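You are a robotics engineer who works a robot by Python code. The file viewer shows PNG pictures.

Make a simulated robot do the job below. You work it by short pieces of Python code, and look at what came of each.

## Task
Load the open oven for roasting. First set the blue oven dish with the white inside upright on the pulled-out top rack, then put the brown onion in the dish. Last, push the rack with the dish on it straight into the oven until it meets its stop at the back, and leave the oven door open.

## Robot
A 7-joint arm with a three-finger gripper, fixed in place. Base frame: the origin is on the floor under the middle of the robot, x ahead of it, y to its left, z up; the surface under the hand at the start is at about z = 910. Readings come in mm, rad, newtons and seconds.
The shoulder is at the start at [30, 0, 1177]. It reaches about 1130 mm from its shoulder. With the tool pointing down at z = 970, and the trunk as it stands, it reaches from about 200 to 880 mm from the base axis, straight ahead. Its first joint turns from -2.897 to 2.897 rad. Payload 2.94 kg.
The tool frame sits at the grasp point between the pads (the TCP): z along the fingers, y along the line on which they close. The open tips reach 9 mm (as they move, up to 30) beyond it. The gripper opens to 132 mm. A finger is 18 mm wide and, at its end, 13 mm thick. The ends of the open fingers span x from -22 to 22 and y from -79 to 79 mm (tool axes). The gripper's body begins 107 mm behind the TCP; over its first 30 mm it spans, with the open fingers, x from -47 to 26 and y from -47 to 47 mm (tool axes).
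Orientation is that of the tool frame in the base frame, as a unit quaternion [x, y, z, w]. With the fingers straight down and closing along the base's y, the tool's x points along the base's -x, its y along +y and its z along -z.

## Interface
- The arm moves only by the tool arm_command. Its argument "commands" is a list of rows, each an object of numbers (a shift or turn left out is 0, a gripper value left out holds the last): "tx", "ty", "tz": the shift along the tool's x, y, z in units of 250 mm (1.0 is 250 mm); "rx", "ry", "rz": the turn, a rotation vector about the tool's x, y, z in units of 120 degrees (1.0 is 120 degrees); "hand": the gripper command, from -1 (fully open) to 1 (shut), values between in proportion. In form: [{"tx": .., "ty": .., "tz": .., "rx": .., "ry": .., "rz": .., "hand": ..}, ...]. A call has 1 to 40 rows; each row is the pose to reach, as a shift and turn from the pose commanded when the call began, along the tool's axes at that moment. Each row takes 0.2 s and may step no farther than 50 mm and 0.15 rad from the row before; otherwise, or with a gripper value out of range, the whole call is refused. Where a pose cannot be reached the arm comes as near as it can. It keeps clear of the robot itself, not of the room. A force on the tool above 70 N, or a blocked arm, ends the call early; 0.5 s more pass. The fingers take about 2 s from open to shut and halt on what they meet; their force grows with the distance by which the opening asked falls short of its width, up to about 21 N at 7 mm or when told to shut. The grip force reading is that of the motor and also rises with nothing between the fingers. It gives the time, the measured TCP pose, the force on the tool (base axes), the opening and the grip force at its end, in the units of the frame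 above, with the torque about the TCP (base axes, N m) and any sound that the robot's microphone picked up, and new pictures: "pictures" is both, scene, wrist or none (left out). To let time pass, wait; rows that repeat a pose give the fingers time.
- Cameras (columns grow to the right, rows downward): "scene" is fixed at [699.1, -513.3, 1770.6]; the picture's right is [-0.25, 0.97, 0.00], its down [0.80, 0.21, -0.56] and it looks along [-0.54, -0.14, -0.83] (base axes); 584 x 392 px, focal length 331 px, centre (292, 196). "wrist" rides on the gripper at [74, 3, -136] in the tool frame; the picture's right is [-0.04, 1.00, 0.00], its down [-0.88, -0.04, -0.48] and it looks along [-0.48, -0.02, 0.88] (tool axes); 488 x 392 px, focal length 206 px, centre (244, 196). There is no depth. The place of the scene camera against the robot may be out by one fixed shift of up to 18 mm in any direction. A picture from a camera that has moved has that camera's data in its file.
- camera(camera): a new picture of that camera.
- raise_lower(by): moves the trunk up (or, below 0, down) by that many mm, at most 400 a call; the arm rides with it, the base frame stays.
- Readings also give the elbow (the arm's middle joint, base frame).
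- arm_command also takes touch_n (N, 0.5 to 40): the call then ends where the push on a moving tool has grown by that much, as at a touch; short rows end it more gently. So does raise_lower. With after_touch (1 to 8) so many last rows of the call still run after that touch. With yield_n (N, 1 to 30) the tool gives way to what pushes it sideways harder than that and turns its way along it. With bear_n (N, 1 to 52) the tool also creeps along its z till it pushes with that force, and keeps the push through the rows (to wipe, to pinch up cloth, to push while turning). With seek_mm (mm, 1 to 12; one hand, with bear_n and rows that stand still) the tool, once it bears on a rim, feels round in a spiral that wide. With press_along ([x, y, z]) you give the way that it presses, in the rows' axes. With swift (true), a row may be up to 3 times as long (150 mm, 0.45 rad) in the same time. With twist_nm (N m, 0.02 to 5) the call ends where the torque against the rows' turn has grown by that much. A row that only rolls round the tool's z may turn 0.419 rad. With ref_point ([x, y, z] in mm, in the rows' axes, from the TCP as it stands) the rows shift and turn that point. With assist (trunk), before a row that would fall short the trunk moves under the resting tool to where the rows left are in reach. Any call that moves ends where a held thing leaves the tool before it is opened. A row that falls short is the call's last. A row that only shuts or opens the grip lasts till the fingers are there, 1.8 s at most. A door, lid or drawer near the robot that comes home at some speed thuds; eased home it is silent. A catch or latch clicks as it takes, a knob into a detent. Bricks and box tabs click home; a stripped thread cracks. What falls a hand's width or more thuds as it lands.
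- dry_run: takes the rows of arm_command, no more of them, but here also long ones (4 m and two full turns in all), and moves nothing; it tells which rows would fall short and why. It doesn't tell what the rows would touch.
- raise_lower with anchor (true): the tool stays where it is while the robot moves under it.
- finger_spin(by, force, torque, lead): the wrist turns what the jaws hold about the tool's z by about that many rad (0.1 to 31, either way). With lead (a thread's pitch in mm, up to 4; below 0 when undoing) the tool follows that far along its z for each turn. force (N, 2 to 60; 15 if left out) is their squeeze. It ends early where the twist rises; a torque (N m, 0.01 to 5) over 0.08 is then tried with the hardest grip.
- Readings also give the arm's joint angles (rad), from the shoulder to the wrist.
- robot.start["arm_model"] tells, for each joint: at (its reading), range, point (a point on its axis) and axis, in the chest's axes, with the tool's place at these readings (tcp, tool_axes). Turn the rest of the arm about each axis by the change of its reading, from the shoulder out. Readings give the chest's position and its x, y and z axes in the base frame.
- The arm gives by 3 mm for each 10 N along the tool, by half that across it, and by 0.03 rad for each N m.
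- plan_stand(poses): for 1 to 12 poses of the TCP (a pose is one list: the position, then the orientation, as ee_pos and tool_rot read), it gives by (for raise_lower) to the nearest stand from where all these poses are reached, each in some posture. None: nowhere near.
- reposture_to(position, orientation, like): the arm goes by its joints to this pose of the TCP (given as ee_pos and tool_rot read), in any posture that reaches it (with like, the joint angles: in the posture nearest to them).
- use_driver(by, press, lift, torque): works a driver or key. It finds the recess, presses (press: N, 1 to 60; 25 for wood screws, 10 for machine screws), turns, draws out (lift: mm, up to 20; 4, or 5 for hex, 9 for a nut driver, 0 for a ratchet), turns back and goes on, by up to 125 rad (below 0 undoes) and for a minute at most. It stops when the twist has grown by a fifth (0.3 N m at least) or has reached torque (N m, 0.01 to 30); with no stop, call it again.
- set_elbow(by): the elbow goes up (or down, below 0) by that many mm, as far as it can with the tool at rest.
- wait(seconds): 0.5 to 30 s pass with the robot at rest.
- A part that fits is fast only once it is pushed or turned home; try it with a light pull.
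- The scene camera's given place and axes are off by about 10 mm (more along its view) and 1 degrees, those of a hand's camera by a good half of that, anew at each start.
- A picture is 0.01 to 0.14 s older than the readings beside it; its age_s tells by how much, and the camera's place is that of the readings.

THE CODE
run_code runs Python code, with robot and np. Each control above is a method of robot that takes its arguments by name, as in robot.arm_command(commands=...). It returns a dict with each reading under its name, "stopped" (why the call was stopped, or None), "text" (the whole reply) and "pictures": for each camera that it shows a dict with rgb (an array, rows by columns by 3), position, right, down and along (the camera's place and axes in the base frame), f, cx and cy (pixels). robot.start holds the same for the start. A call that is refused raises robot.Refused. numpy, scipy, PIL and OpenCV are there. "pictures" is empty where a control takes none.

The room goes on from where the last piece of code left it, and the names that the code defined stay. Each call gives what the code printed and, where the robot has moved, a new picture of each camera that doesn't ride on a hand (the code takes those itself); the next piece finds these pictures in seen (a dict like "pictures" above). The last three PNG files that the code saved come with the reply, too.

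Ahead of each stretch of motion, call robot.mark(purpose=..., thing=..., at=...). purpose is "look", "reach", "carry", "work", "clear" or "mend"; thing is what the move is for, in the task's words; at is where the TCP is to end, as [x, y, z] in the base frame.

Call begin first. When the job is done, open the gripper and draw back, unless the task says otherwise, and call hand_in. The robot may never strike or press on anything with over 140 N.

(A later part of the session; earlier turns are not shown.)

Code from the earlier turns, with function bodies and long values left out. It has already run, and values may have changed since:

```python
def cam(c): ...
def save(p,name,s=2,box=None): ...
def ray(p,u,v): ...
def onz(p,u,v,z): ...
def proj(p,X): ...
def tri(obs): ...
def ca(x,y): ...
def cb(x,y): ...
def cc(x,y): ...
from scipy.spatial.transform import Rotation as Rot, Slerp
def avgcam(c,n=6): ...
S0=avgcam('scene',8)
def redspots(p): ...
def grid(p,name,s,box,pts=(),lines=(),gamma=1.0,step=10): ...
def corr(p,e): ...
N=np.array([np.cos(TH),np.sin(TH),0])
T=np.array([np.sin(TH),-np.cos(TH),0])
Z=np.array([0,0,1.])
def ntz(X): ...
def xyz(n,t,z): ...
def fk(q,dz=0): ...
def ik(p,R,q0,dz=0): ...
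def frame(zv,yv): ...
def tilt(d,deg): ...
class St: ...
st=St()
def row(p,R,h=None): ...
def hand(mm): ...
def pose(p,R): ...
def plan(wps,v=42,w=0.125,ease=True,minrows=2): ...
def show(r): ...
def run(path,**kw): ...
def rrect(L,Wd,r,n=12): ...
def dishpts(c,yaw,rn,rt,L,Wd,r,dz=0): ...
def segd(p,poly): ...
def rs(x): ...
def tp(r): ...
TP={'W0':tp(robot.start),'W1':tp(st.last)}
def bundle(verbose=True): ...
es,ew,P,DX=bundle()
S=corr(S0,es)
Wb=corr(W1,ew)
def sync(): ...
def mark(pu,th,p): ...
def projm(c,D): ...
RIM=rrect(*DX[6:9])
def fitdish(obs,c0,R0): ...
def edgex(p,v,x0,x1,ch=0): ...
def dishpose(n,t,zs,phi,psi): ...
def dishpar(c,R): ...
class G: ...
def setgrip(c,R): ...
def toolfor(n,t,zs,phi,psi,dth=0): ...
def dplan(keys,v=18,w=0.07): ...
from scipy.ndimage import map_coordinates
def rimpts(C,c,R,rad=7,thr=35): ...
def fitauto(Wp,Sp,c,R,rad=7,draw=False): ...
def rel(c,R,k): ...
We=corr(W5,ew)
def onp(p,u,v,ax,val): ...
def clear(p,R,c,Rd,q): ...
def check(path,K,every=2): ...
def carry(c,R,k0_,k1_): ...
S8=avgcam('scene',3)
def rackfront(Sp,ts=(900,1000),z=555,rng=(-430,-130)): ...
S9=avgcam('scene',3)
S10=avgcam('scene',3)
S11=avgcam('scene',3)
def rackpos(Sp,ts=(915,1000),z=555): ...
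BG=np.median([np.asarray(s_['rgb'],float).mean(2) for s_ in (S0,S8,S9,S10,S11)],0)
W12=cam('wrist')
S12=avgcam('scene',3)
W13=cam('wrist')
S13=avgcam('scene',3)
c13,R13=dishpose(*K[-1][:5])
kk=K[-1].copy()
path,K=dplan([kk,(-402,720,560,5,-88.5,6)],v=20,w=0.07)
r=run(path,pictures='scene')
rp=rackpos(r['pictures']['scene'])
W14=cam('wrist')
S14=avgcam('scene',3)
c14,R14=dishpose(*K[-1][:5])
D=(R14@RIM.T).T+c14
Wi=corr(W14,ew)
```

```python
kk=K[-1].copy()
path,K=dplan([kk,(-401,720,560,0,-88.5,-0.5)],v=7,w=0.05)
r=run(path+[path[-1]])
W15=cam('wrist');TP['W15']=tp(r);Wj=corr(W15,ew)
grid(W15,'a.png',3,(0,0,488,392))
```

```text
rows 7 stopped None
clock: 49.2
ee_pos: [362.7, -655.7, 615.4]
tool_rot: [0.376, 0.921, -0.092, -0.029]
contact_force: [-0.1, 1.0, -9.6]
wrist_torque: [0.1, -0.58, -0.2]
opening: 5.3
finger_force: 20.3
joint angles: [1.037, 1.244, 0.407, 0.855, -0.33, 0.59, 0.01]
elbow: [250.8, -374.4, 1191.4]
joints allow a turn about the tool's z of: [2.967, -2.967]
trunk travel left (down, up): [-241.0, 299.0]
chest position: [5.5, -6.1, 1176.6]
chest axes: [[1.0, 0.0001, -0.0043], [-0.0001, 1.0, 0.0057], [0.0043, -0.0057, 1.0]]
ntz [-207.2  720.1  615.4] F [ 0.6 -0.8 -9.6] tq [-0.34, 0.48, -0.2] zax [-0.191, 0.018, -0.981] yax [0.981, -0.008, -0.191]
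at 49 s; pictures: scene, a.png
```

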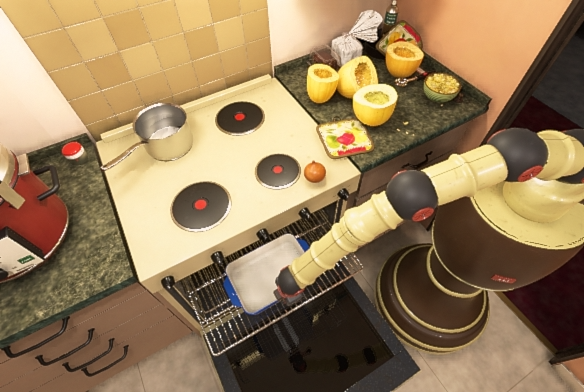

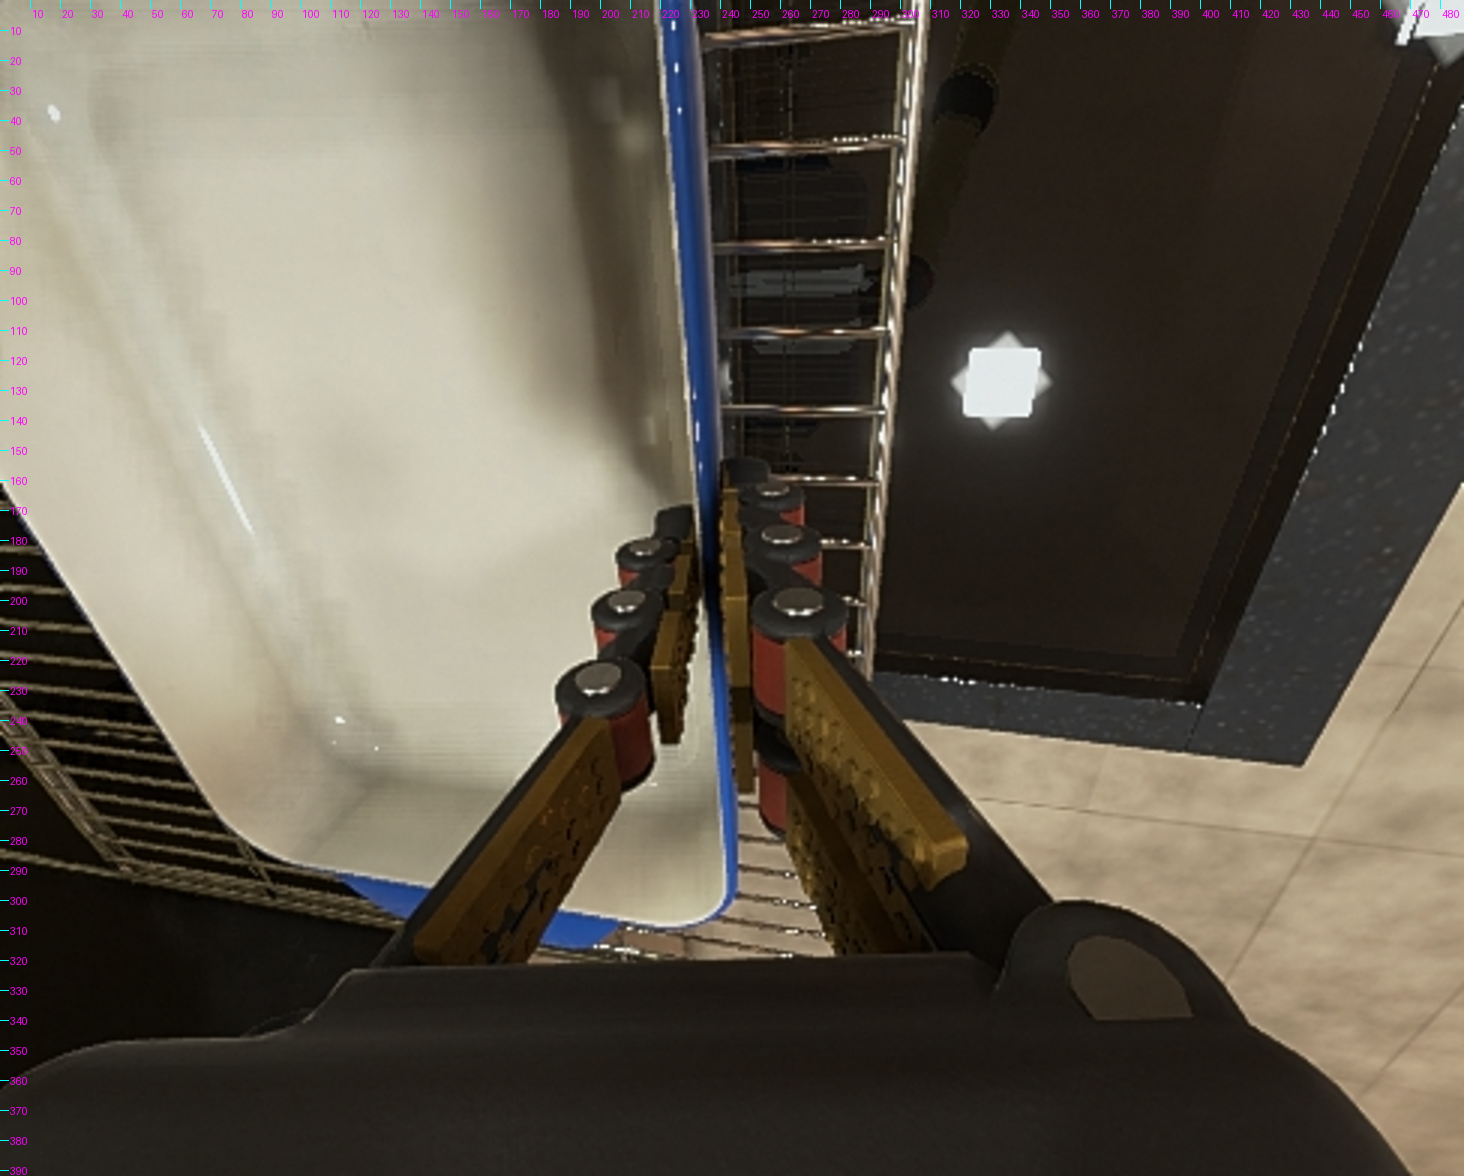

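```python
r=run(plan([(st.p-4.5*Z,st.R,1.0)],v=4))
W16=cam('wrist');TP['W16']=tp(r);Wk=corr(W16,ew)
for nm,C,pp in (('W14',Wi,[(941,5),(915,300),(880,670)]),('W15',Wj,[(917,5),(896,300),(867,665)])):
    for z in (552,556,560): print(nm,z,[ntz(onz(C,a/3,b/3,z)) for a,b in pp])
for a,b in [((925,42),(905,25)),((915,148),(895,141)),((905,243),(887,243)),((898,325),(882,331)),((890,399),(875,409))]:
    X,e=tri([(Wi,a[0]/3,a[1]/3),(Wj,b[0]/3,b[1]/3)]);print(ntz(X),e,ntz(onz(Wj,b[0]/3,b[1]/3,557)))
```

```text
rows 3 stopped None
clock: 50.0
ee_pos: [361.7, -655.4, 613.8]
tool_rot: [0.376, 0.922, -0.093, -0.031]
contact_force: [-0.4, 1.4, -4.1]
wrist_torque: [0.2, -0.41, -0.21]
opening: 5.3
finger_force: 19.6
joint angles: [1.035, 1.251, 0.401, 0.848, -0.333, 0.595, 0.012]
elbow: [250.7, -373.8, 1187.8]
joints allow a turn about the tool's z of: [2.967, -2.967]
trunk travel left (down, up): [-241.0, 299.0]
chest position: [4.3, -6.8, 1178.0]
chest axes: [[1.0, 0.0001, -0.0039], [-0.0001, 1.0, 0.0051], [0.0039, -0.0051, 1.0]]
ntz [-207.7  719.2  613.8] F [ 0.7 -1.3 -4.1] tq [-0.15, 0.43, -0.21] zax [-0.194, 0.015, -0.981] yax [0.981, -0.009, -0.195]
W14 552 [array([-164.8,  597.4,  552. ]), array([-164.6,  663.8,  552. ]), array([-165.3,  801.6,  552. ])]
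W14 556 [array([-164.9,  598.4,  556. ]), array([-164.8,  663.5,  556. ]), array([-165.4,  798.6,  556. ])]
W14 560 [array([-165.1,  599.3,  560. ]), array([-165. ,  663.2,  560. ]), array([-165.6,  795.7,  560. ])]
W15 552 [array([-165. ,  601.4,  552. ]), array([-164.4,  662.8,  552. ]), array([-164.4,  788.3,  552. ])]
W15 556 [array([-165.1,  602.3,  556. ]), array([-164.6,  662.4,  556. ]), array([-164.5,  785.3,  556. ])]
W15 560 [array([-165.3,  603.2,  560. ]), array([-164.7,  662.1,  560. ]), array([-164.7,  782.4,  560. ])]
[-166.8  597.6  519. ] [0.3 0.3] [-167.5  605.7  557. ]
[-166.3  619.1  477.3] [0.2 0.2] [-167.9  627.1  557. ]
[-172.3  646.2  738. ] [0.4 0.4] [-168.1  648.7  557. ]
[-169.2  665.8  592.3] [0.7 0.7] [-167.7  670.1  557. ]
[-169.   690.7  560.9] [0.8 0.8] [-168.2  691.5  557. ]
at 50 s; pictures: scene
```

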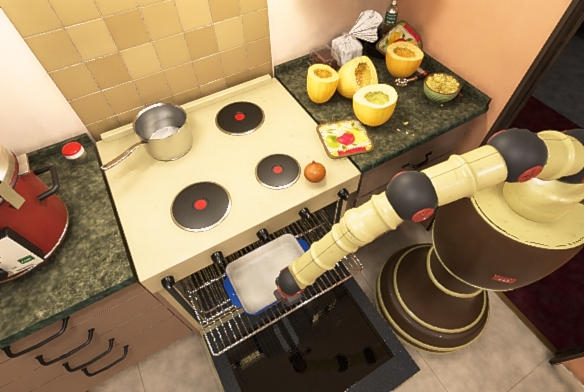

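```python
ON=xyz(-420,475,934)
print('onion dia',21.6*((ON-S['position'])@S['along'])/S['f'])
Ro=frame(tilt(-N,22),T)
go=ON-15*Ro[:,2]; preo=go-85*Ro[:,2]
p0=st.p.copy();R0=st.R.copy();h0=st.h
st.h=hand(40)
Rmid=Slerp([0,1],Rot.from_matrix([R0,Ro]))(0.62).as_matrix()
path=plan([(p0-60*R0[:,2],R0,hand(44)),(xyz(-225,610,965),Rmid,hand(85)),(preo,Ro,hand(104))],v=42,w=0.125)
st.h=h0
check(path,[None]*len(path))
d=robot.dry_run(commands=[row(*a) for a in path])['text'];print(d);assert 'every row' in d
mark('clear','blue oven dish',p0)
r=run([(p0,R0,hand(40))])
mark('reach','brown onion',go)
r=run(path)
W17=cam('wrist');S17=avgcam('scene',3);TP['W17']=tp(r);Wl=corr(W17,ew)
print('rack',rackpos(S17))
grid(W17,'a.png',3,(0,0,488,392),pts=[proj(Wl,ON),proj(Wl,xyz(-430.8,476.9,979.4))])
grid(S17,'b.png',4,(120,100,420,392))
```

```text
onion dia 71.10872419087237
0 None tcp [-205.2  717.1  619.9] wr [-154.   714.9  883. ] r 773 e 0.0 [1.03, 1.26, 0.39, 0.84, -0.32, 0.62, 0.0] clear [94.3  nan]
2 None tcp [-196.4  716.   684.8] wr [-145.   713.7  947.8] r 748 e 0.0 [1.02, 1.1, 0.42, 0.96, -0.32, 0.63, 0.01] clear [91.2  nan]
4 None tcp [-198.8  703.4  764.5] wr [-143.7  698.  1026.8] r 712 e 0.0 [1.02, 0.91, 0.46, 1.09, -0.33, 0.64, 0.15] clear [90.8  nan]
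6 None tcp [-203.8  681.   838. ] wr [-141.6  671.7 1098.5] r 675 e 0.0 [1.03, 0.71, 0.5, 1.22, -0.37, 0.65, 0.4] clear [99.2  nan]
8 None tcp [-210.2  656.2  895.9] wr [-139.9  644.7 1154.3] r 644 e 0.0 [1.04, 0.56, 0.53, 1.32, -0.41, 0.66, 0.65] clear [108.2   nan]
10 None tcp [-218.6  628.3  943.4] wr [-140.   616.6 1199.3] r 617 e 0.0 [1.05, 0.43, 0.55, 1.4, -0.44, 0.69, 0.9] clear [130.2   nan]
12 None tcp [-236.5  592.1  980.4] wr [-149.9  582.3 1233.9] r 589 e 0.0 [1.08, 0.31, 0.58, 1.48, -0.48, 0.7, 1.14] clear [144.  nan]
14 None tcp [-290.3  544.  1009.1] wr [-196.8  537.8 1260.2] r 566 e 0.0 [1.18, 0.21, 0.6, 1.54, -0.51, 0.69, 1.28] clear [129.9   nan]
16 None tcp [-353.8  496.5 1024.1] wr [-255.3  494.4 1273.3] r 556 e 0.0 [1.31, 0.16, 0.61, 1.56, -0.53, 0.67, 1.36] clear [123.8   nan]
18 None tcp [-382.5  475.  1026.7] wr [-282.1  475.  1275.2] r 554 e 0.0 [1.37, 0.15, 0.62, 1.57, -0.53, 0.66, 1.38] clear [125.5   nan]
every row is in reach
rows 1 stopped None
clock: 52.0
ee_pos: [362.0, -655.3, 614.3]
tool_rot: [0.375, 0.922, -0.092, -0.032]
contact_force: [-0.5, -0.1, -0.4]
mean force: [-0.29, 0.12, -2.3]
wrist_torque: [0.02, -0.03, -0.01]
opening: 39.7
finger_force: 0.0
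joint angles: [1.035, 1.255, 0.4, 0.846, -0.332, 0.6, 0.007]
elbow: [251.3, -370.9, 1190.0]
joints allow a turn about the tool's z of: [2.967, -2.967]
trunk travel left (down, up): [-242.0, 298.0]
chest position: [4.0, -6.4, 1178.0]
chest axes: [[1.0, 0.0, -0.0036], [0.0, 1.0, 0.0046], [0.0036, -0.0046, 1.0]]
ntz [-207.4  719.3  614.3] F [-0.4 -0.3 -0.4] tq [-0.01, 0.04, -0.01] zax [-0.193, 0.012, -0.981] yax [0.981, -0.012, -0.194]
rows 19 stopped None
clock: 56.4
ee_pos: [67.2, -607.6, 1027.6]
tool_rot: [0.908, 0.373, -0.176, 0.073]
contact_force: [-0.5, 0.3, 0.1]
wrist_torque: [0.01, -0.02, 0.0]
opening: 104.3
finger_force: 0.1
joint angles: [1.374, 0.131, 0.637, 1.559, -0.527, 0.663, 1.382]
elbow: [71.0, -210.3, 1534.4]
joints allow a turn about the tool's z of: [1.571, -4.363]
trunk travel left (down, up): [-242.0, 298.0]
chest position: [1.4, -2.8, 1176.5]
chest axes: [[1.0, -0.0001, -0.0013], [0.0001, 1.0, 0.0031], [0.0013, -0.0031, 1.0]]
ntz [-382.1  477.2 1027.6] F [-0.1 -0.6  0.1] tq [-0.01, 0.02, 0.0] zax [-0.374, -0.001, -0.927] yax [-0.006, 1.0, 0.001]
rack -171.0
at 56 s; pictures: scene, a.png, b.png
```

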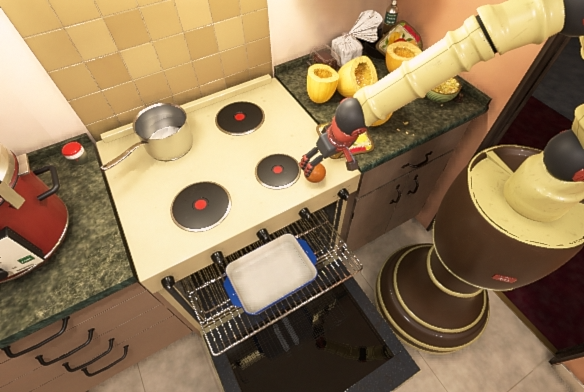

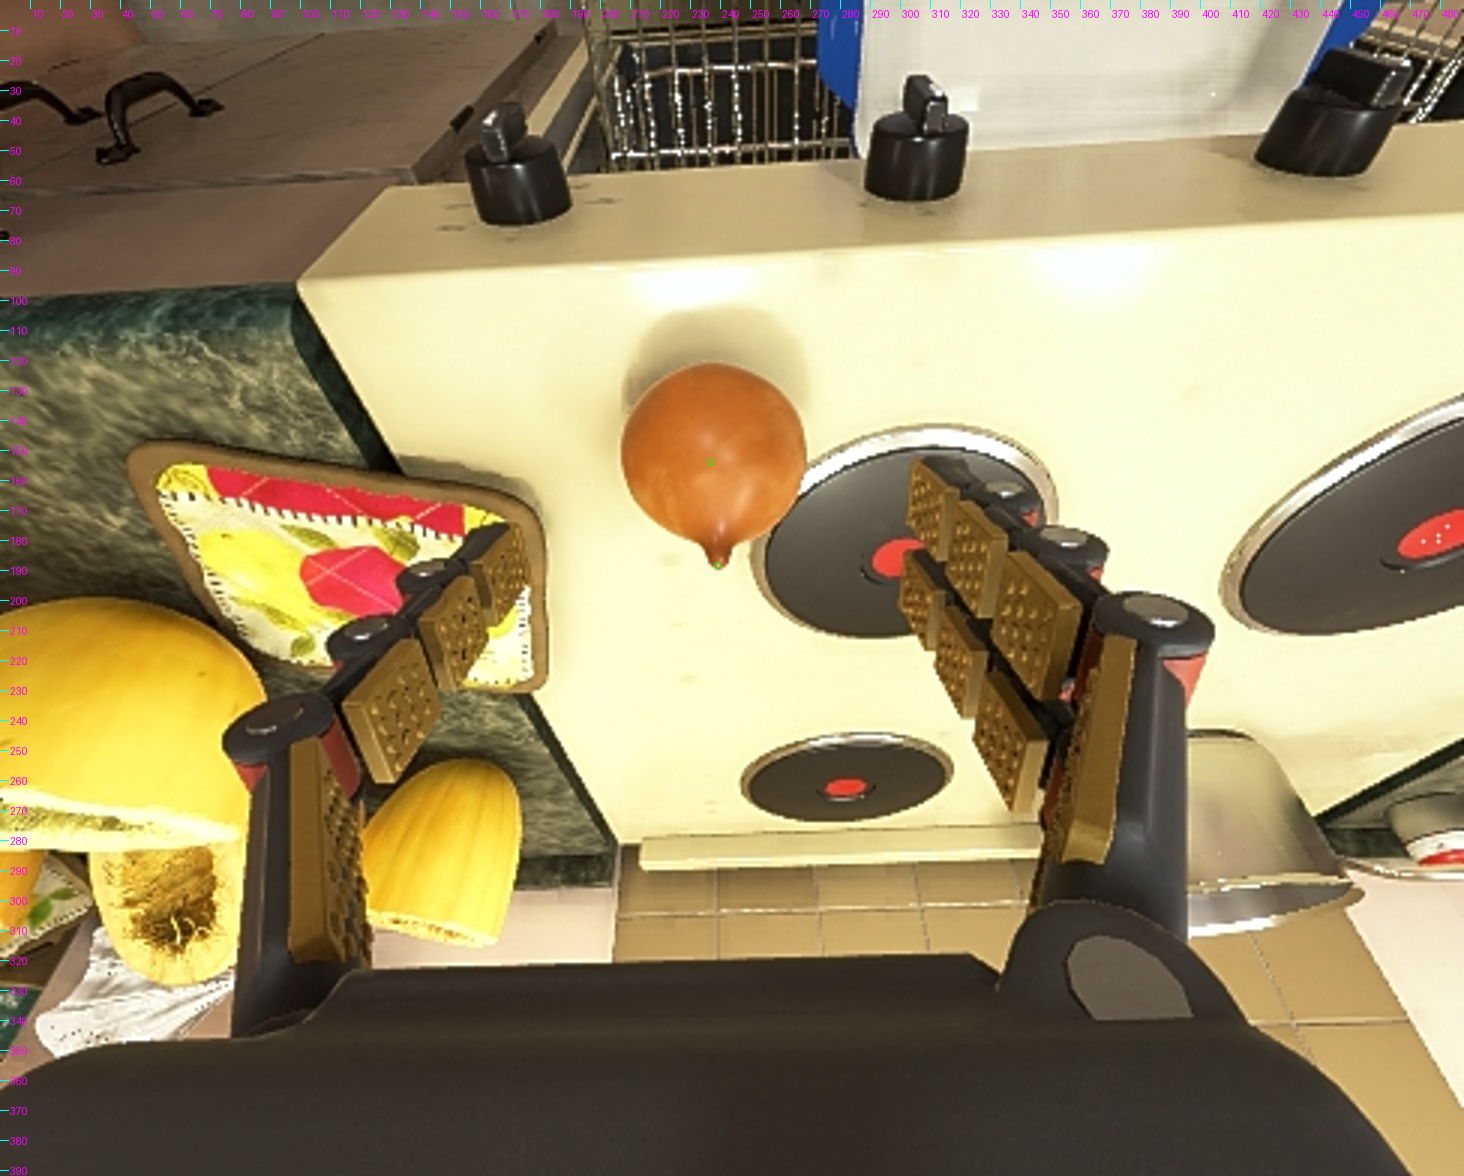

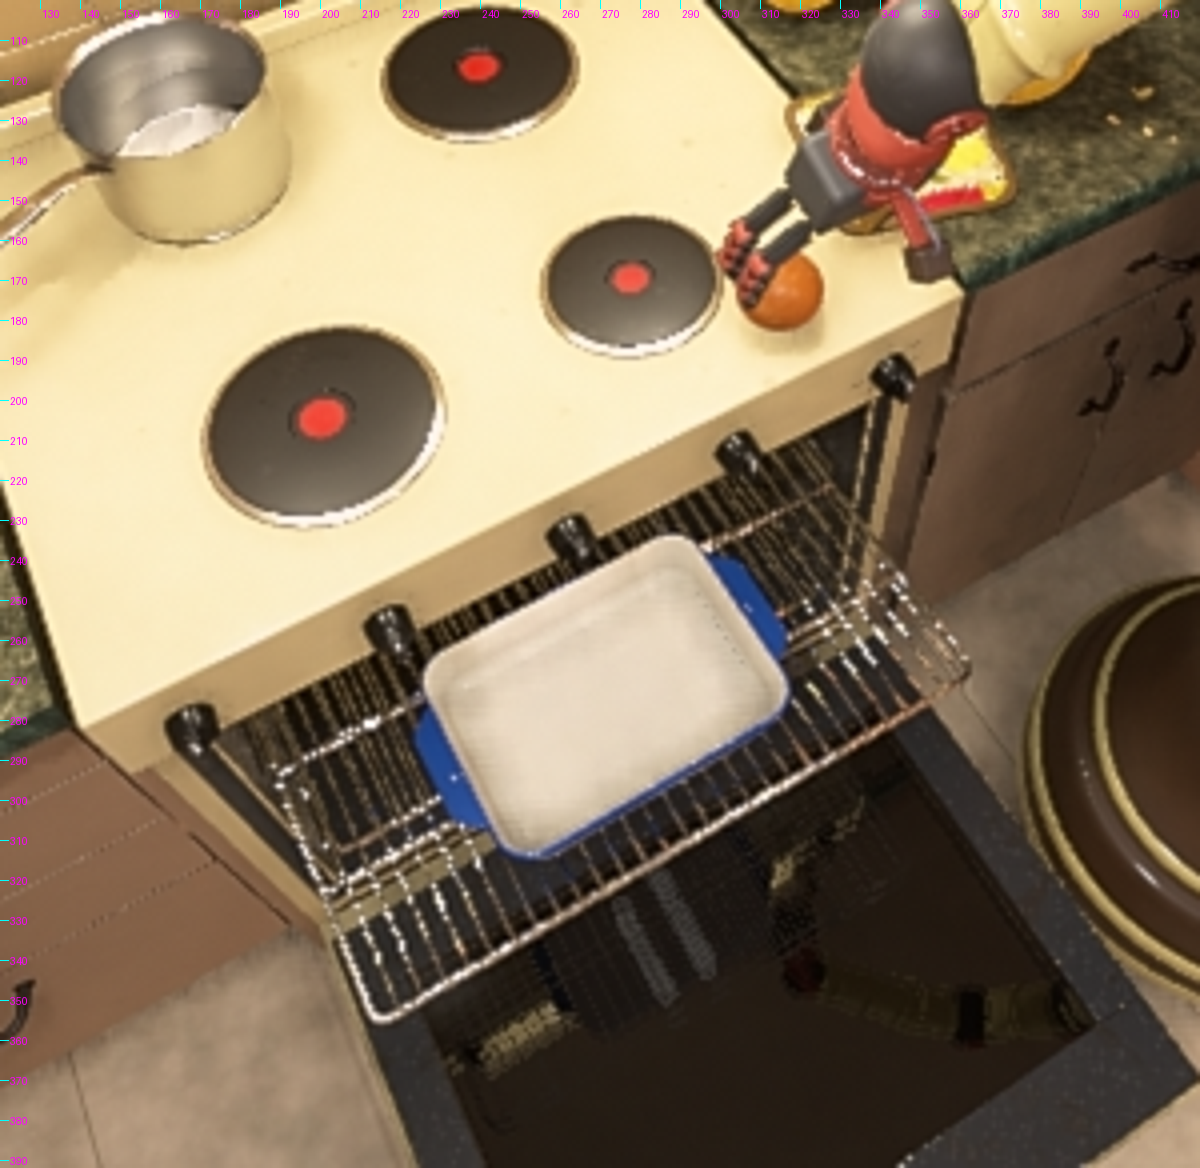

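```python
X,e=tri([(S,315,172.2),(Wb,382.8,221.2),(We,325.2,44),(Wl,238,150.8)]);print(ntz(X),e)
ON=X
sync()
go=ON-14*Ro[:,2]
r=run(plan([(go,Ro,hand(94))],v=24)+[(go,Ro,hand(58))]*2)
W18=cam('wrist');TP['W18']=tp(r)
grid(W18,'a.png',2,(0,0,488,392))
print('knob tips',[ntz(onp(Wl,a/3,b/3,T,t)) for a,b,t in((1385,62,708),(1335,50,708))],ntz(tri([(Wl,1385/3,62/3),(S,265.5,238.5)])[0]))
```

```text
[-419.3  475.2  932.1] [1.5 1.  1.8 2.8]
rows 8 stopped None
clock: 59.6
ee_pos: [44.5, -628.4, 944.1]
tool_rot: [0.907, 0.377, -0.176, 0.072]
contact_force: [-1.1, -1.5, 2.0]
mean force: [-0.3, -0.42, 0.41]
wrist_torque: [-0.04, 0.02, 0.05]
opening: 71.6
finger_force: 20.5
joint angles: [1.419, 0.257, 0.71, 1.482, -0.621, 0.545, 1.449]
elbow: [71.2, -258.1, 1485.6]
joints allow a turn about the tool's z of: [1.571, -4.538]
trunk travel left (down, up): [-242.0, 298.0]
chest position: [1.1, -3.8, 1177.2]
chest axes: [[1.0, 0.0, -0.001], [0.0, 1.0, 0.0036], [0.001, -0.0036, 1.0]]
ntz [-412.9  475.8  944.1] F [-1.8  0.3  2. ] tq [-0.01, -0.04, 0.05] zax [-0.373, -0.001, -0.928] yax [0.002, 1.0, -0.002]
knob tips [array([-321.1,  708. ,  867.7]), array([-322.1,  708. ,  842.9])] [-324.2  717.2  857.4]
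at 60 s; pictures: scene, a.png
```

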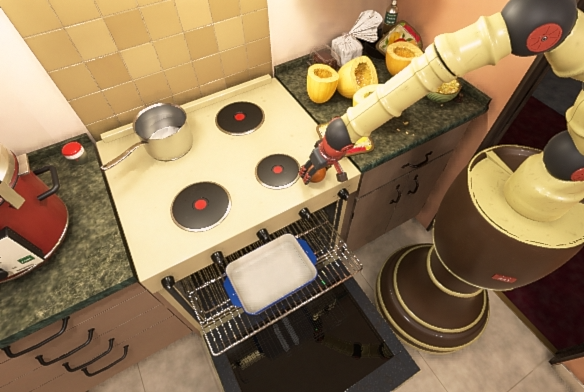

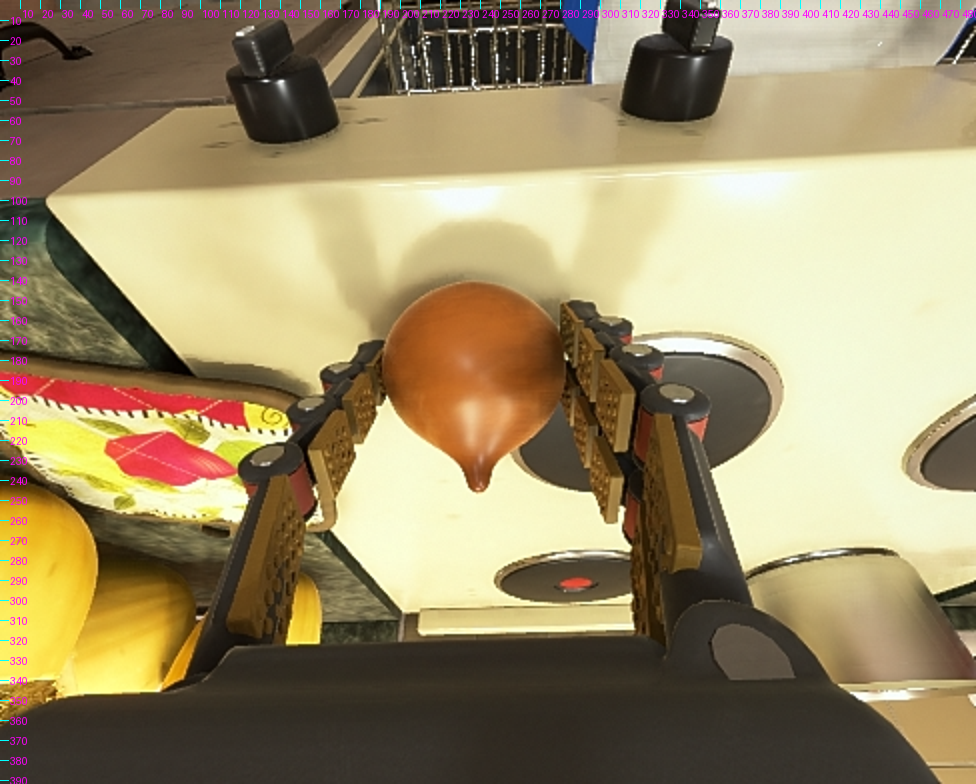

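```python
cd,Rd=fitauto(W15,S17,*dishpose(-403,722,560,0,-89))
print('dish centre',ntz(cd))
tgt=xyz(-303,720,603)
path=plan([(xyz(-395,485,982),Ro),(xyz(-245,600,965),Ro),(xyz(-228,700,800),Ro),(xyz(-296,720,660),Ro),(tgt+11*Z,Ro)],v=38)
check(path,[None]*len(path))
d=robot.dry_run(commands=[row(*a) for a in path])['text'];print(d);assert 'every row' in d
mark('carry','brown onion',tgt)
r=run(path)
assert r['stopped'] is None and r['opening']>66
r=run(plan([(tgt-4*Z,Ro)],v=3,ease=False),touch_n=3)
W19=cam('wrist');TP['W19']=tp(r);Wm=corr(W19,ew)
grid(W19,'a.png',3,(0,0,488,392))
```

```text
n [28, 27] med res 0.19 par [-404.4  722.2  554.3    0.6  -89.3    0.1]
dish centre [-315.   721.   617.2]
0 None tcp [-411.   476.6  953.8] wr [-310.5  476.6 1202.3] r 563 e 0.0 [1.41, 0.26, 0.7, 1.48, -0.61, 0.56, 1.44] clear [52.6  nan]
2 None tcp [-374.2  496.9  981.5] wr [-273.8  496.9 1230. ] r 562 e 0.0 [1.34, 0.21, 0.68, 1.5, -0.58, 0.62, 1.47] clear [80.3  nan]
4 None tcp [-313.2  535.   977.5] wr [-212.7  535.  1226. ] r 566 e 0.0 [1.21, 0.22, 0.69, 1.48, -0.58, 0.67, 1.59] clear [91.2  nan]
6 None tcp [-257.7  580.1  969.9] wr [-157.2  580.1 1218.4] r 588 e 0.0 [1.09, 0.28, 0.68, 1.41, -0.57, 0.73, 1.68] clear [121.8   nan]
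8 None tcp [-236.8  635.3  935. ] wr [-136.3  635.4 1183.5] r 634 e 0.0 [1.04, 0.44, 0.64, 1.27, -0.55, 0.76, 1.72] clear [112.6   nan]
10 None tcp [-230.6  672.4  873.7] wr [-130.2  672.5 1122.1] r 670 e 0.0 [1.01, 0.61, 0.63, 1.14, -0.56, 0.75, 1.76] clear [83.1  nan]
12 None tcp [-228.   698.4  806.6] wr [-127.6  698.4 1055. ] r 704 e 0.0 [1.0, 0.79, 0.61, 1.02, -0.58, 0.73, 1.79] clear [79.2  nan]
14 None tcp [-251.4  712.3  741.2] wr [-151.   712.3  989.7] r 736 e 0.0 [1.03, 0.96, 0.57, 0.89, -0.59, 0.71, 1.78] clear [57.5  nan]
16 None tcp [-289.1  719.5  680.3] wr [-188.7  719.5  928.8] r 770 e 0.0 [1.08, 1.15, 0.51, 0.76, -0.59, 0.7, 1.73] clear [23.4  nan]
18 None tcp [-302.1  720.   623.3] wr [-201.6  720.   871.8] r 794 e 0.0 [1.09, 1.31, 0.45, 0.65, -0.59, 0.69, 1.72] clear [33.4  nan]
19 None tcp [-303.  720.  614.] wr [-202.5  720.   862.5] r 798 e 0.0 [1.09, 1.33, 0.44, 0.64, -0.59, 0.69, 1.71] clear [37.6  nan]
every row is in reach
rows 20 stopped None
clock: 64.1
ee_pos: [294.8, -722.5, 615.4]
tool_rot: [0.907, 0.377, -0.175, 0.072]
contact_force: [-0.2, 0.6, -1.8]
wrist_torque: [-0.01, -0.02, -0.02]
opening: 71.6
finger_force: 20.7
joint angles: [1.096, 1.293, 0.489, 0.639, -0.595, 0.684, 1.719]
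elbow: [226.1, -374.4, 1153.9]
joints allow a turn about the tool's z of: [1.396, -4.712]
trunk travel left (down, up): [-242.0, 298.0]
chest position: [4.1, -6.1, 1176.3]
chest axes: [[1.0, 0.0, -0.0034], [0.0, 1.0, 0.0052], [0.0034, -0.0052, 1.0]]
ntz [-302.4  719.3  615.4] F [ 0.3 -0.6 -1.8] tq [-0.02, 0.01, -0.02] zax [-0.372, -0.0, -0.928] yax [0.002, 1.0, -0.001]
rows 6 stopped stopped in row 4: the force on the tool changed by as much as was asked; the commanded pose now lies on the row's line, as far along as the tool got
clock: 65.5
ee_pos: [294.7, -723.6, 605.3]
tool_rot: [0.907, 0.377, -0.175, 0.071]
contact_force: [-0.3, 0.4, -1.6]
wrist_torque: [0.0, -0.03, 0.0]
opening: 71.6
finger_force: 20.3
joint angles: [1.096, 1.321, 0.478, 0.62, -0.592, 0.686, 1.716]
elbow: [223.8, -378.5, 1143.7]
joints allow a turn about the tool's z of: [1.396, -4.712]
trunk travel left (down, up): [-242.0, 298.0]
chest position: [4.0, -6.0, 1176.2]
chest axes: [[1.0, 0.0, -0.0034], [0.0, 1.0, 0.0052], [0.0034, -0.0052, 1.0]]
stopped in row 4: the force on the tool changed by as much as was asked; the commanded pose now lies on the row's line, as far along as the tool got
ntz [-303.3  720.   605.3] F [ 0.1 -0.5 -1.6] tq [-0.02, 0.02, 0.0] zax [-0.371, -0.002, -0.929] yax [0.002, 1.0, -0.003]
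at 65 s; pictures: scene, a.png
```

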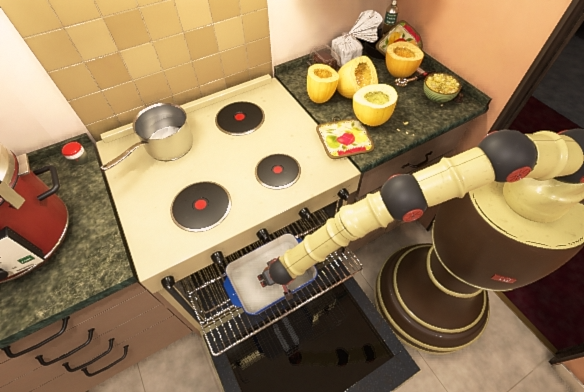

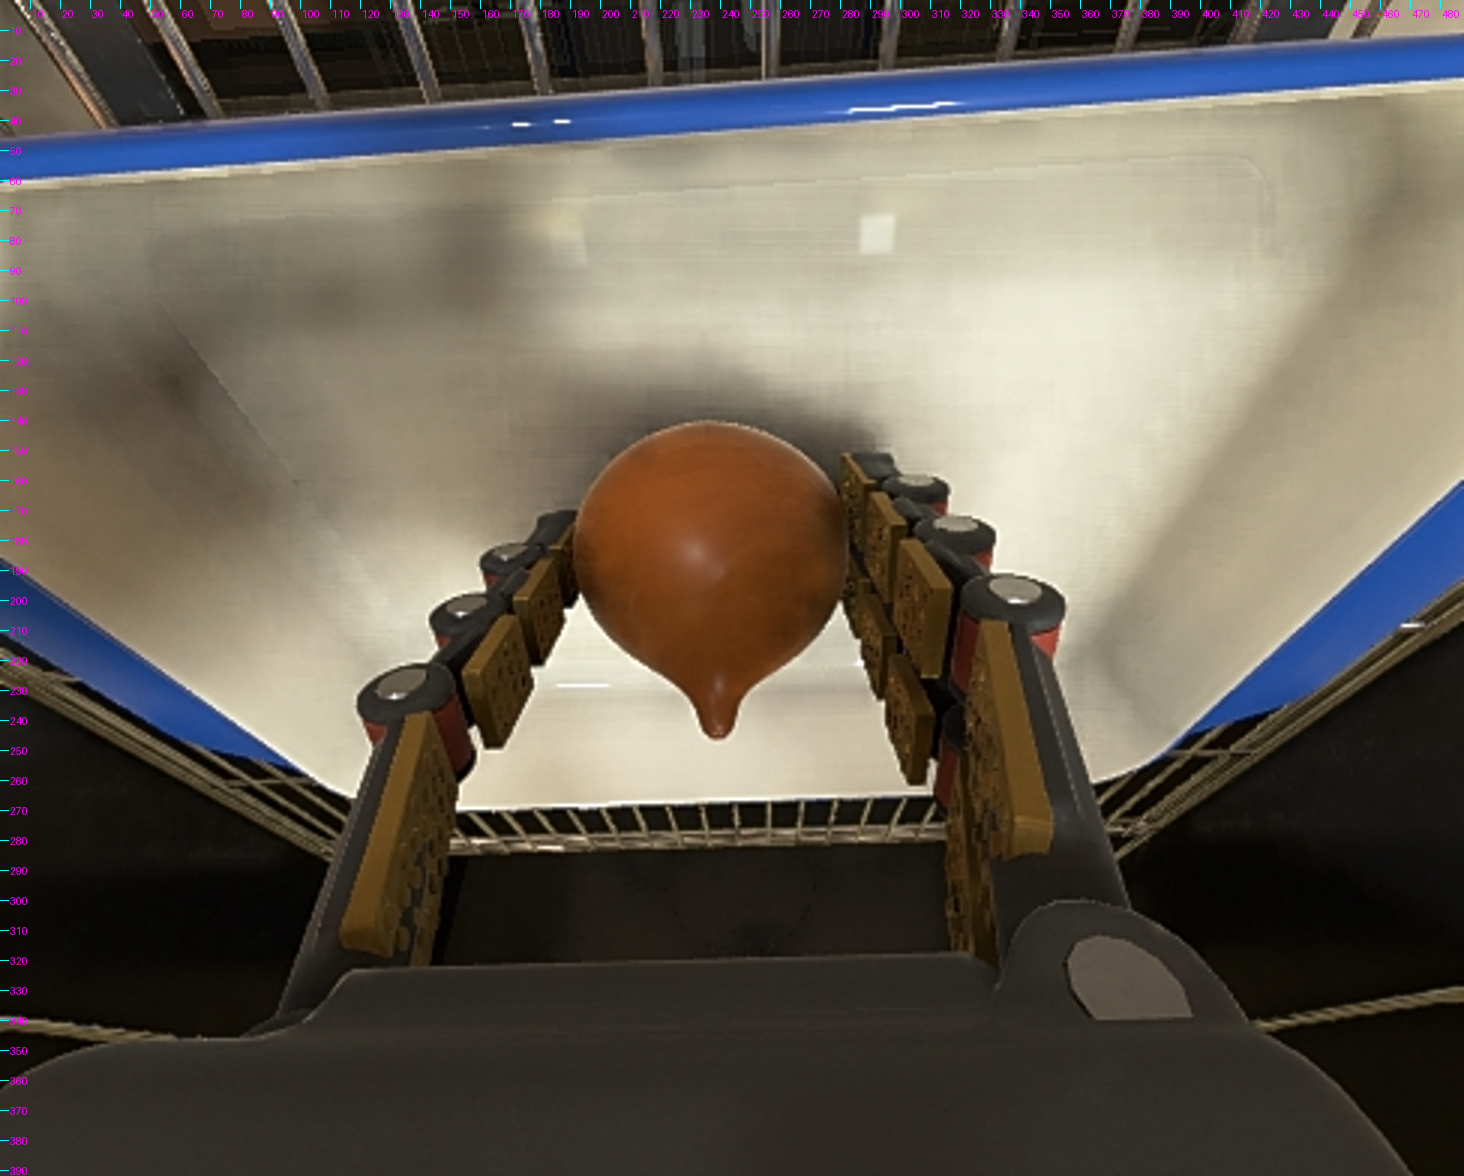

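```python
Rq=frame(tilt(-N,52),T)
def tcp_for_tip(n,t=695,z=555): return xyz(n,t,z)-29*Rq[:,2]
p0=st.p-1.5*Z
R35=frame(tilt(-N,36),T);R48=frame(tilt(-N,48),T)
sp,sh=st.p.copy(),st.h; st.p=p0;st.h=hand(96)
path=plan([(p0-62*Ro[:,2]+8*N,Ro,hand(96)),(xyz(-195,710,682),R35,hand(60)),(xyz(-125,698,635),R48,hand(20)),(tcp_for_tip(-142),Rq,hand(4))],v=30,w=0.1)
st.p,st.h=sp,sh
full=path+[(tcp_for_tip(n),Rq,hand(4)) for n in (-200,-260,-320,-380,-420,-440)]
check(full,[None]*len(full))
print(robot.dry_run(commands=[row(*a) for a in full])['text'])
```

```text
0 None tcp [-301.5  720.   610.9] wr [-202.1  720.7  859.7] r 800 e 0.0 [1.09, 1.34, 0.46, 0.61, -0.58, 0.7, 1.7] clear [40. nan]
2 None tcp [-282.1  720.   651.9] wr [-182.   720.4  900.6] r 778 e 0.0 [1.07, 1.2, 0.52, 0.7, -0.59, 0.7, 1.74] clear [41.8  nan]
4 None tcp [-233.2  715.9  676.5] wr [-106.9  715.7  912.8] r 754 e 0.0 [0.97, 1.09, 0.62, 0.75, -0.76, 0.74, 1.98] clear [91.1  nan]
6 None tcp [-180.8  707.9  679.8] wr [-14.4 707.9 889.9] r 745 e 0.0 [0.84, 1.08, 0.7, 0.73, -0.95, 0.87, 2.24] clear [161.6   nan]
8 None tcp [-134.1  700.1  650.7] wr [ 57.9 700.1 837.7] r 760 e 0.0 [0.73, 1.19, 0.69, 0.65, -1.03, 0.99, 2.38] clear [227.6   nan]
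10 None tcp [-120.   695.6  597.8] wr [ 88.3 695.6 766.4] r 792 e 0.0 [0.69, 1.41, 0.6, 0.51, -1.07, 1.08, 2.43] clear [269.9   nan]
12 None tcp [-119.1  695.   572.9] wr [ 92.1 695.  737.8] r 807 e 0.0 [0.68, 1.52, 0.54, 0.45, -1.07, 1.1, 2.43] clear [284.2   nan]
14 None tcp [-237.1  695.   572.9] wr [-25.9 695.  737.8] r 806 e 0.0 [0.85, 1.51, 0.56, 0.45, -1.19, 1.01, 2.38] clear [189.1   nan]
16 None tcp [-357.1  695.   572.9] wr [-145.9  695.   737.8] r 821 e 0.0 [1.03, 1.59, 0.48, 0.4, -1.26, 0.93, 2.27] clear [113.9   nan]
18 None tcp [-417.1  695.   572.9] wr [-205.9  695.   737.8] r 836 e 0.0 [1.11, 1.67, 0.38, 0.35, -1.27, 0.9, 2.18] clear [85. nan]
every row is in reach
at 65 s; pictures: scene
```

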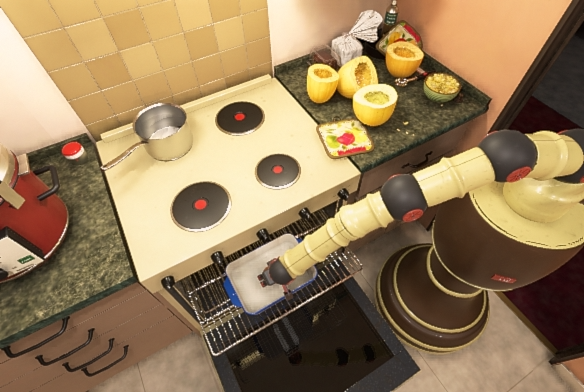

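```python
mark('clear','brown onion',p0)
r=run([(p0,Ro,hand(58)),(p0,Ro,hand(96))])
mark('reach','top rack',path[-1][0])
r=run(path)
W20=avgcam('wrist',3);S20=avgcam('scene',3);TP['W20']=tp(r);Wn=corr(W20,ew)
print('rack',rackpos(S20))
grid(W20,'a.png',3,(0,0,488,392),lines=[projm(Wn,np.array([xyz(-165,t,555) for t in (560,600)])),projm(Wn,np.array([xyz(-165,t,555) for t in (790,830)]))])
grid(S20,'b.png',5,(160,180,420,392))
```

```text
rows 2 stopped None
clock: 66.5
ee_pos: [293.6, -722.7, 603.5]
tool_rot: [0.907, 0.376, -0.175, 0.075]
contact_force: [0.1, 1.1, 0.0]
wrist_torque: [0.05, 0.03, -0.01]
opening: 95.7
finger_force: 0.1
joint angles: [1.096, 1.319, 0.483, 0.62, -0.602, 0.679, 1.728]
elbow: [223.8, -378.5, 1143.7]
joints allow a turn about the tool's z of: [1.396, -4.712]
trunk travel left (down, up): [-242.0, 298.0]
chest position: [3.9, -5.7, 1176.3]
chest axes: [[1.0, 0.0, -0.0033], [0.0, 1.0, 0.0049], [0.0033, -0.0049, 1.0]]
ntz [-303.4  718.6  603.5] F [ 0.8 -0.7  0. ] tq [0.06, 0.01, -0.01] zax [-0.374, 0.005, -0.928] yax [0.001, 1.0, 0.004]
rows 13 stopped None
clock: 71.3
ee_pos: [407.1, -574.2, 573.9]
tool_rot: [0.829, 0.344, -0.406, 0.171]
contact_force: [-0.1, -0.4, -0.2]
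wrist_torque: [0.02, 0.01, 0.0]
opening: 4.1
finger_force: 0.0
joint angles: [0.679, 1.48, 0.585, 0.464, -1.084, 1.096, 2.452]
elbow: [340.5, -249.3, 1055.4]
joints allow a turn about the tool's z of: [0.698, -5.585]
trunk travel left (down, up): [-242.0, 298.0]
chest position: [6.9, -3.9, 1176.6]
chest axes: [[1.0, 0.0, -0.0049], [0.0, 1.0, 0.0031], [0.0049, -0.0031, 1.0]]
ntz [-118.2  693.9  573.9] F [-0.4  0.2 -0.2] tq [0.02, 0.01, 0.0] zax [-0.791, 0.005, -0.612] yax [0.003, 1.0, 0.004]
rack -171.0
at 71 s; pictures: scene, a.png, b.png
```

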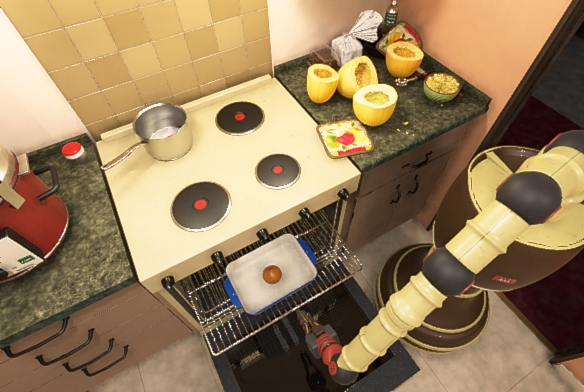

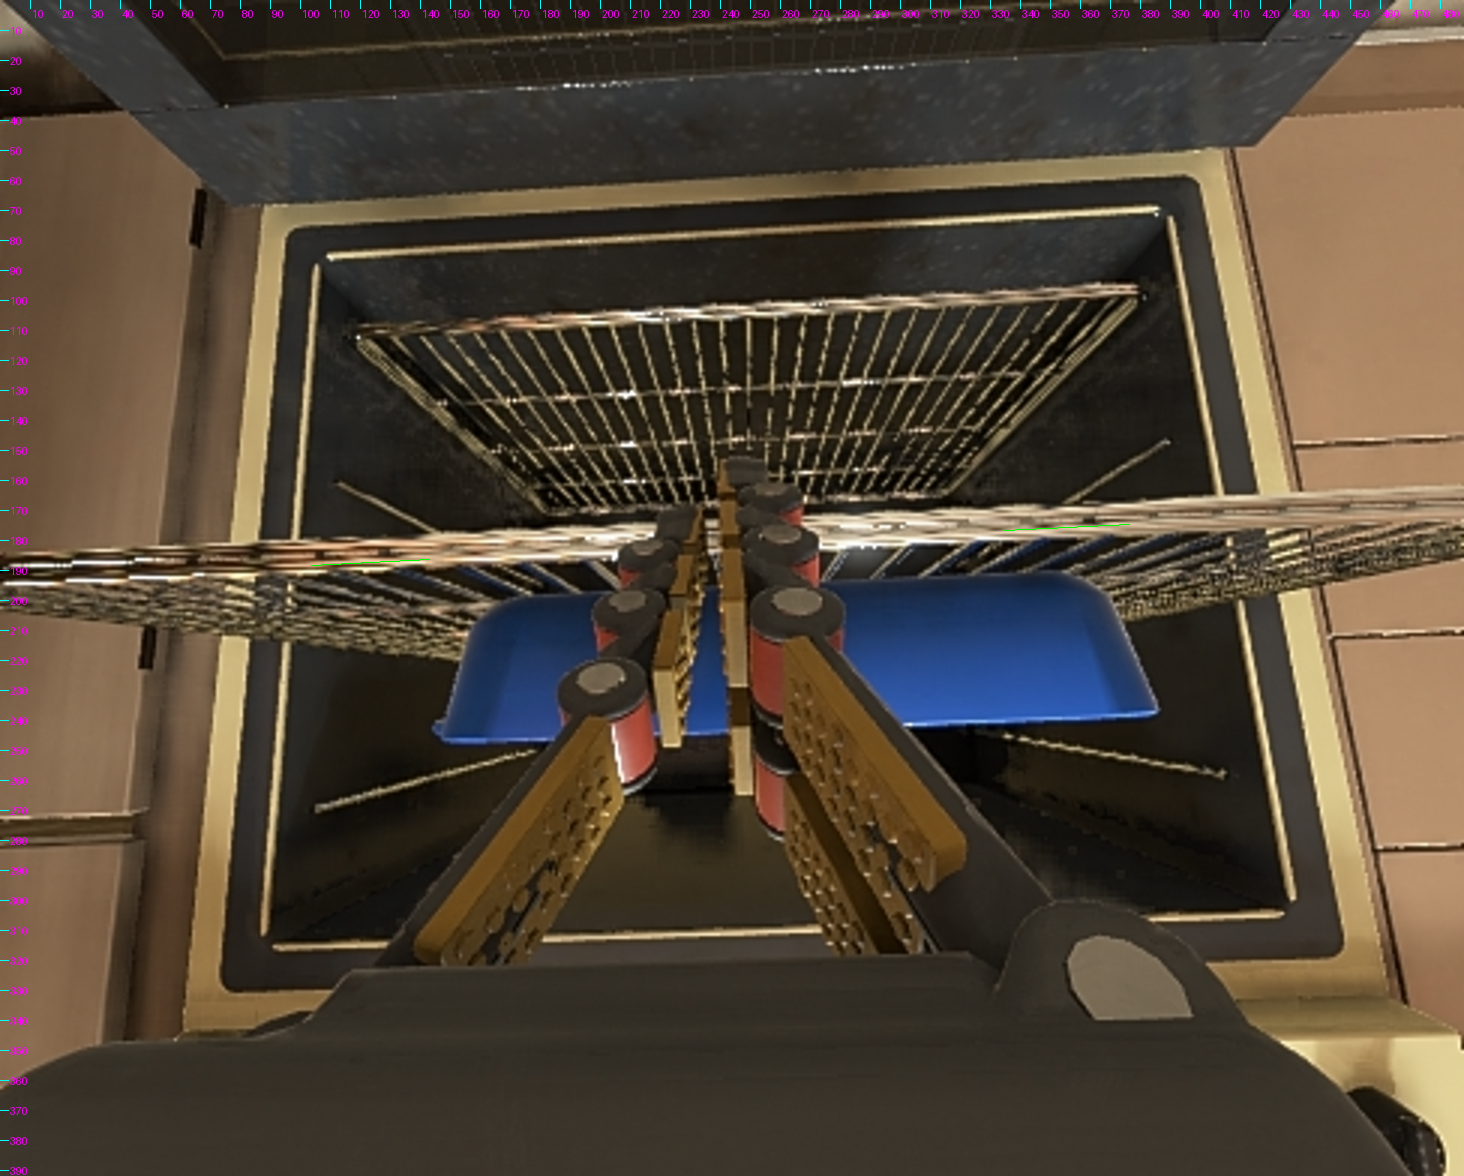

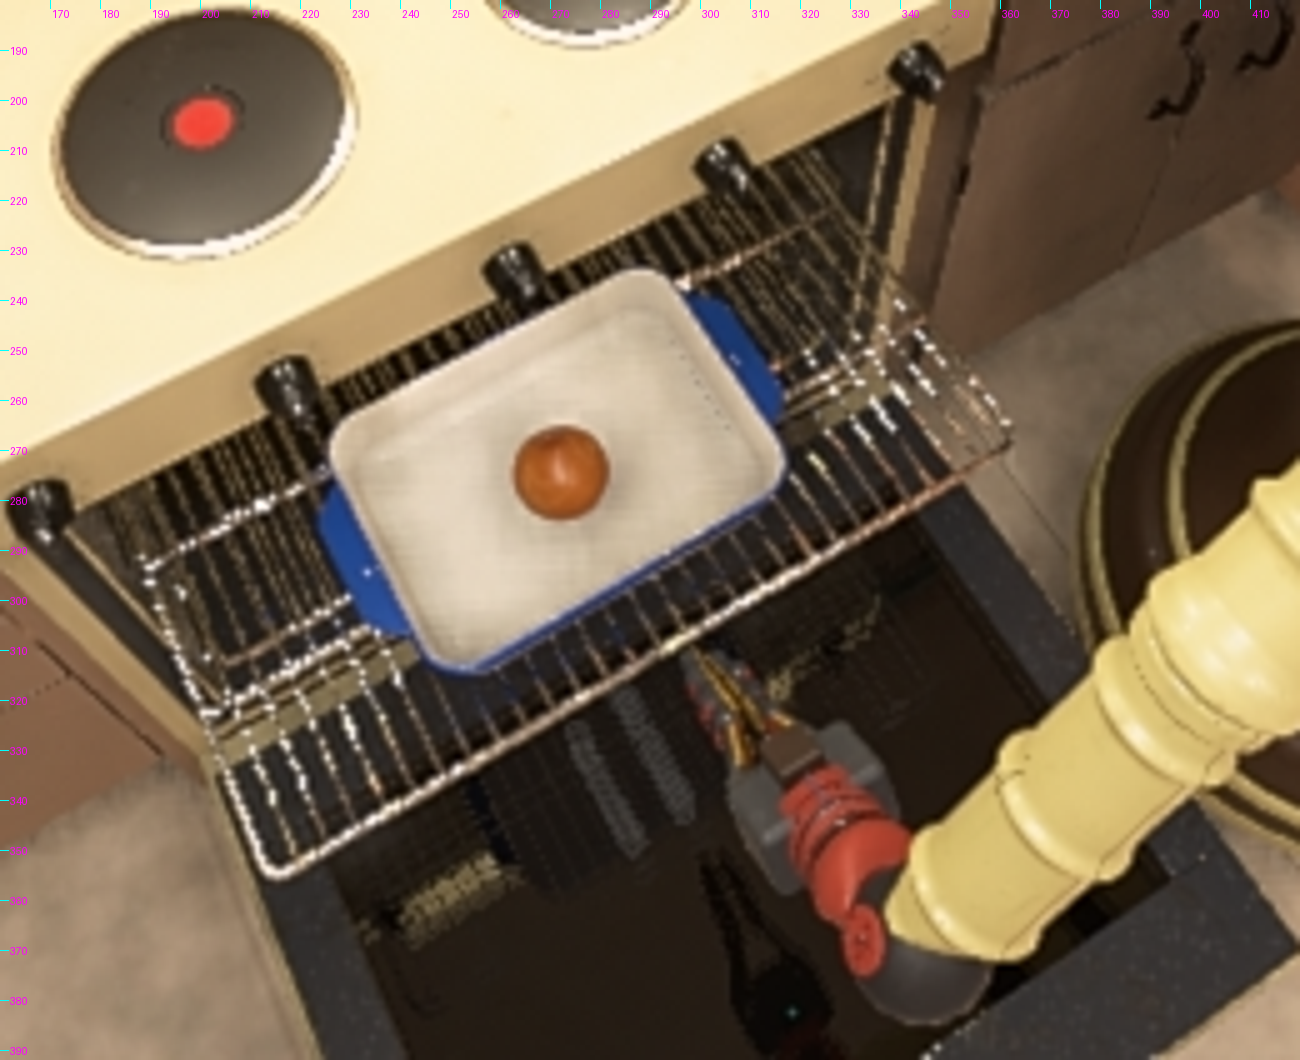

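```python
for a,b in((1000,502),(1000,540),(450,532),(450,568)): print('bar',ntz(onp(Wn,a/3,b/3,N,-165)))
for nm,w,s_ in(('lowerL',(1138,290),(204.5,313)),('lowerR',(360,335),(325,248.5)),('sealL',(1160,210),(206.5,320.5))):
    X,e=tri([(Wn,w[0]/3,w[1]/3),(S,*s_)]);print(nm,ntz(X),e)
print('mouth top',ntz(onp(Wn,680/3,935/3,N,-393)),'sides',ntz(onp(Wn,275/3,800/3,N,-393)),ntz(onp(Wn,1275/3,800/3,N,-393)))
```

```text
bar [-165.   789.6  545.3]
bar [-165.   788.2  558. ]
bar [-165.   606.7  546. ]
bar [-165.   607.1  558.3]
lowerL [-418.7 1023.8  305.7] [0.1 0.1]
lowerR [-408.5  403.1  310.5] [3.7 3.7]
sealL [-401.7 1035.4  252.2] [2.6 2.6]
mouth top [-393.   651.5  756.2] sides [-393.   378.4  662.5] [-393.  1038.8  687.5]
at 71 s; pictures: none, as the robot has not moved
```

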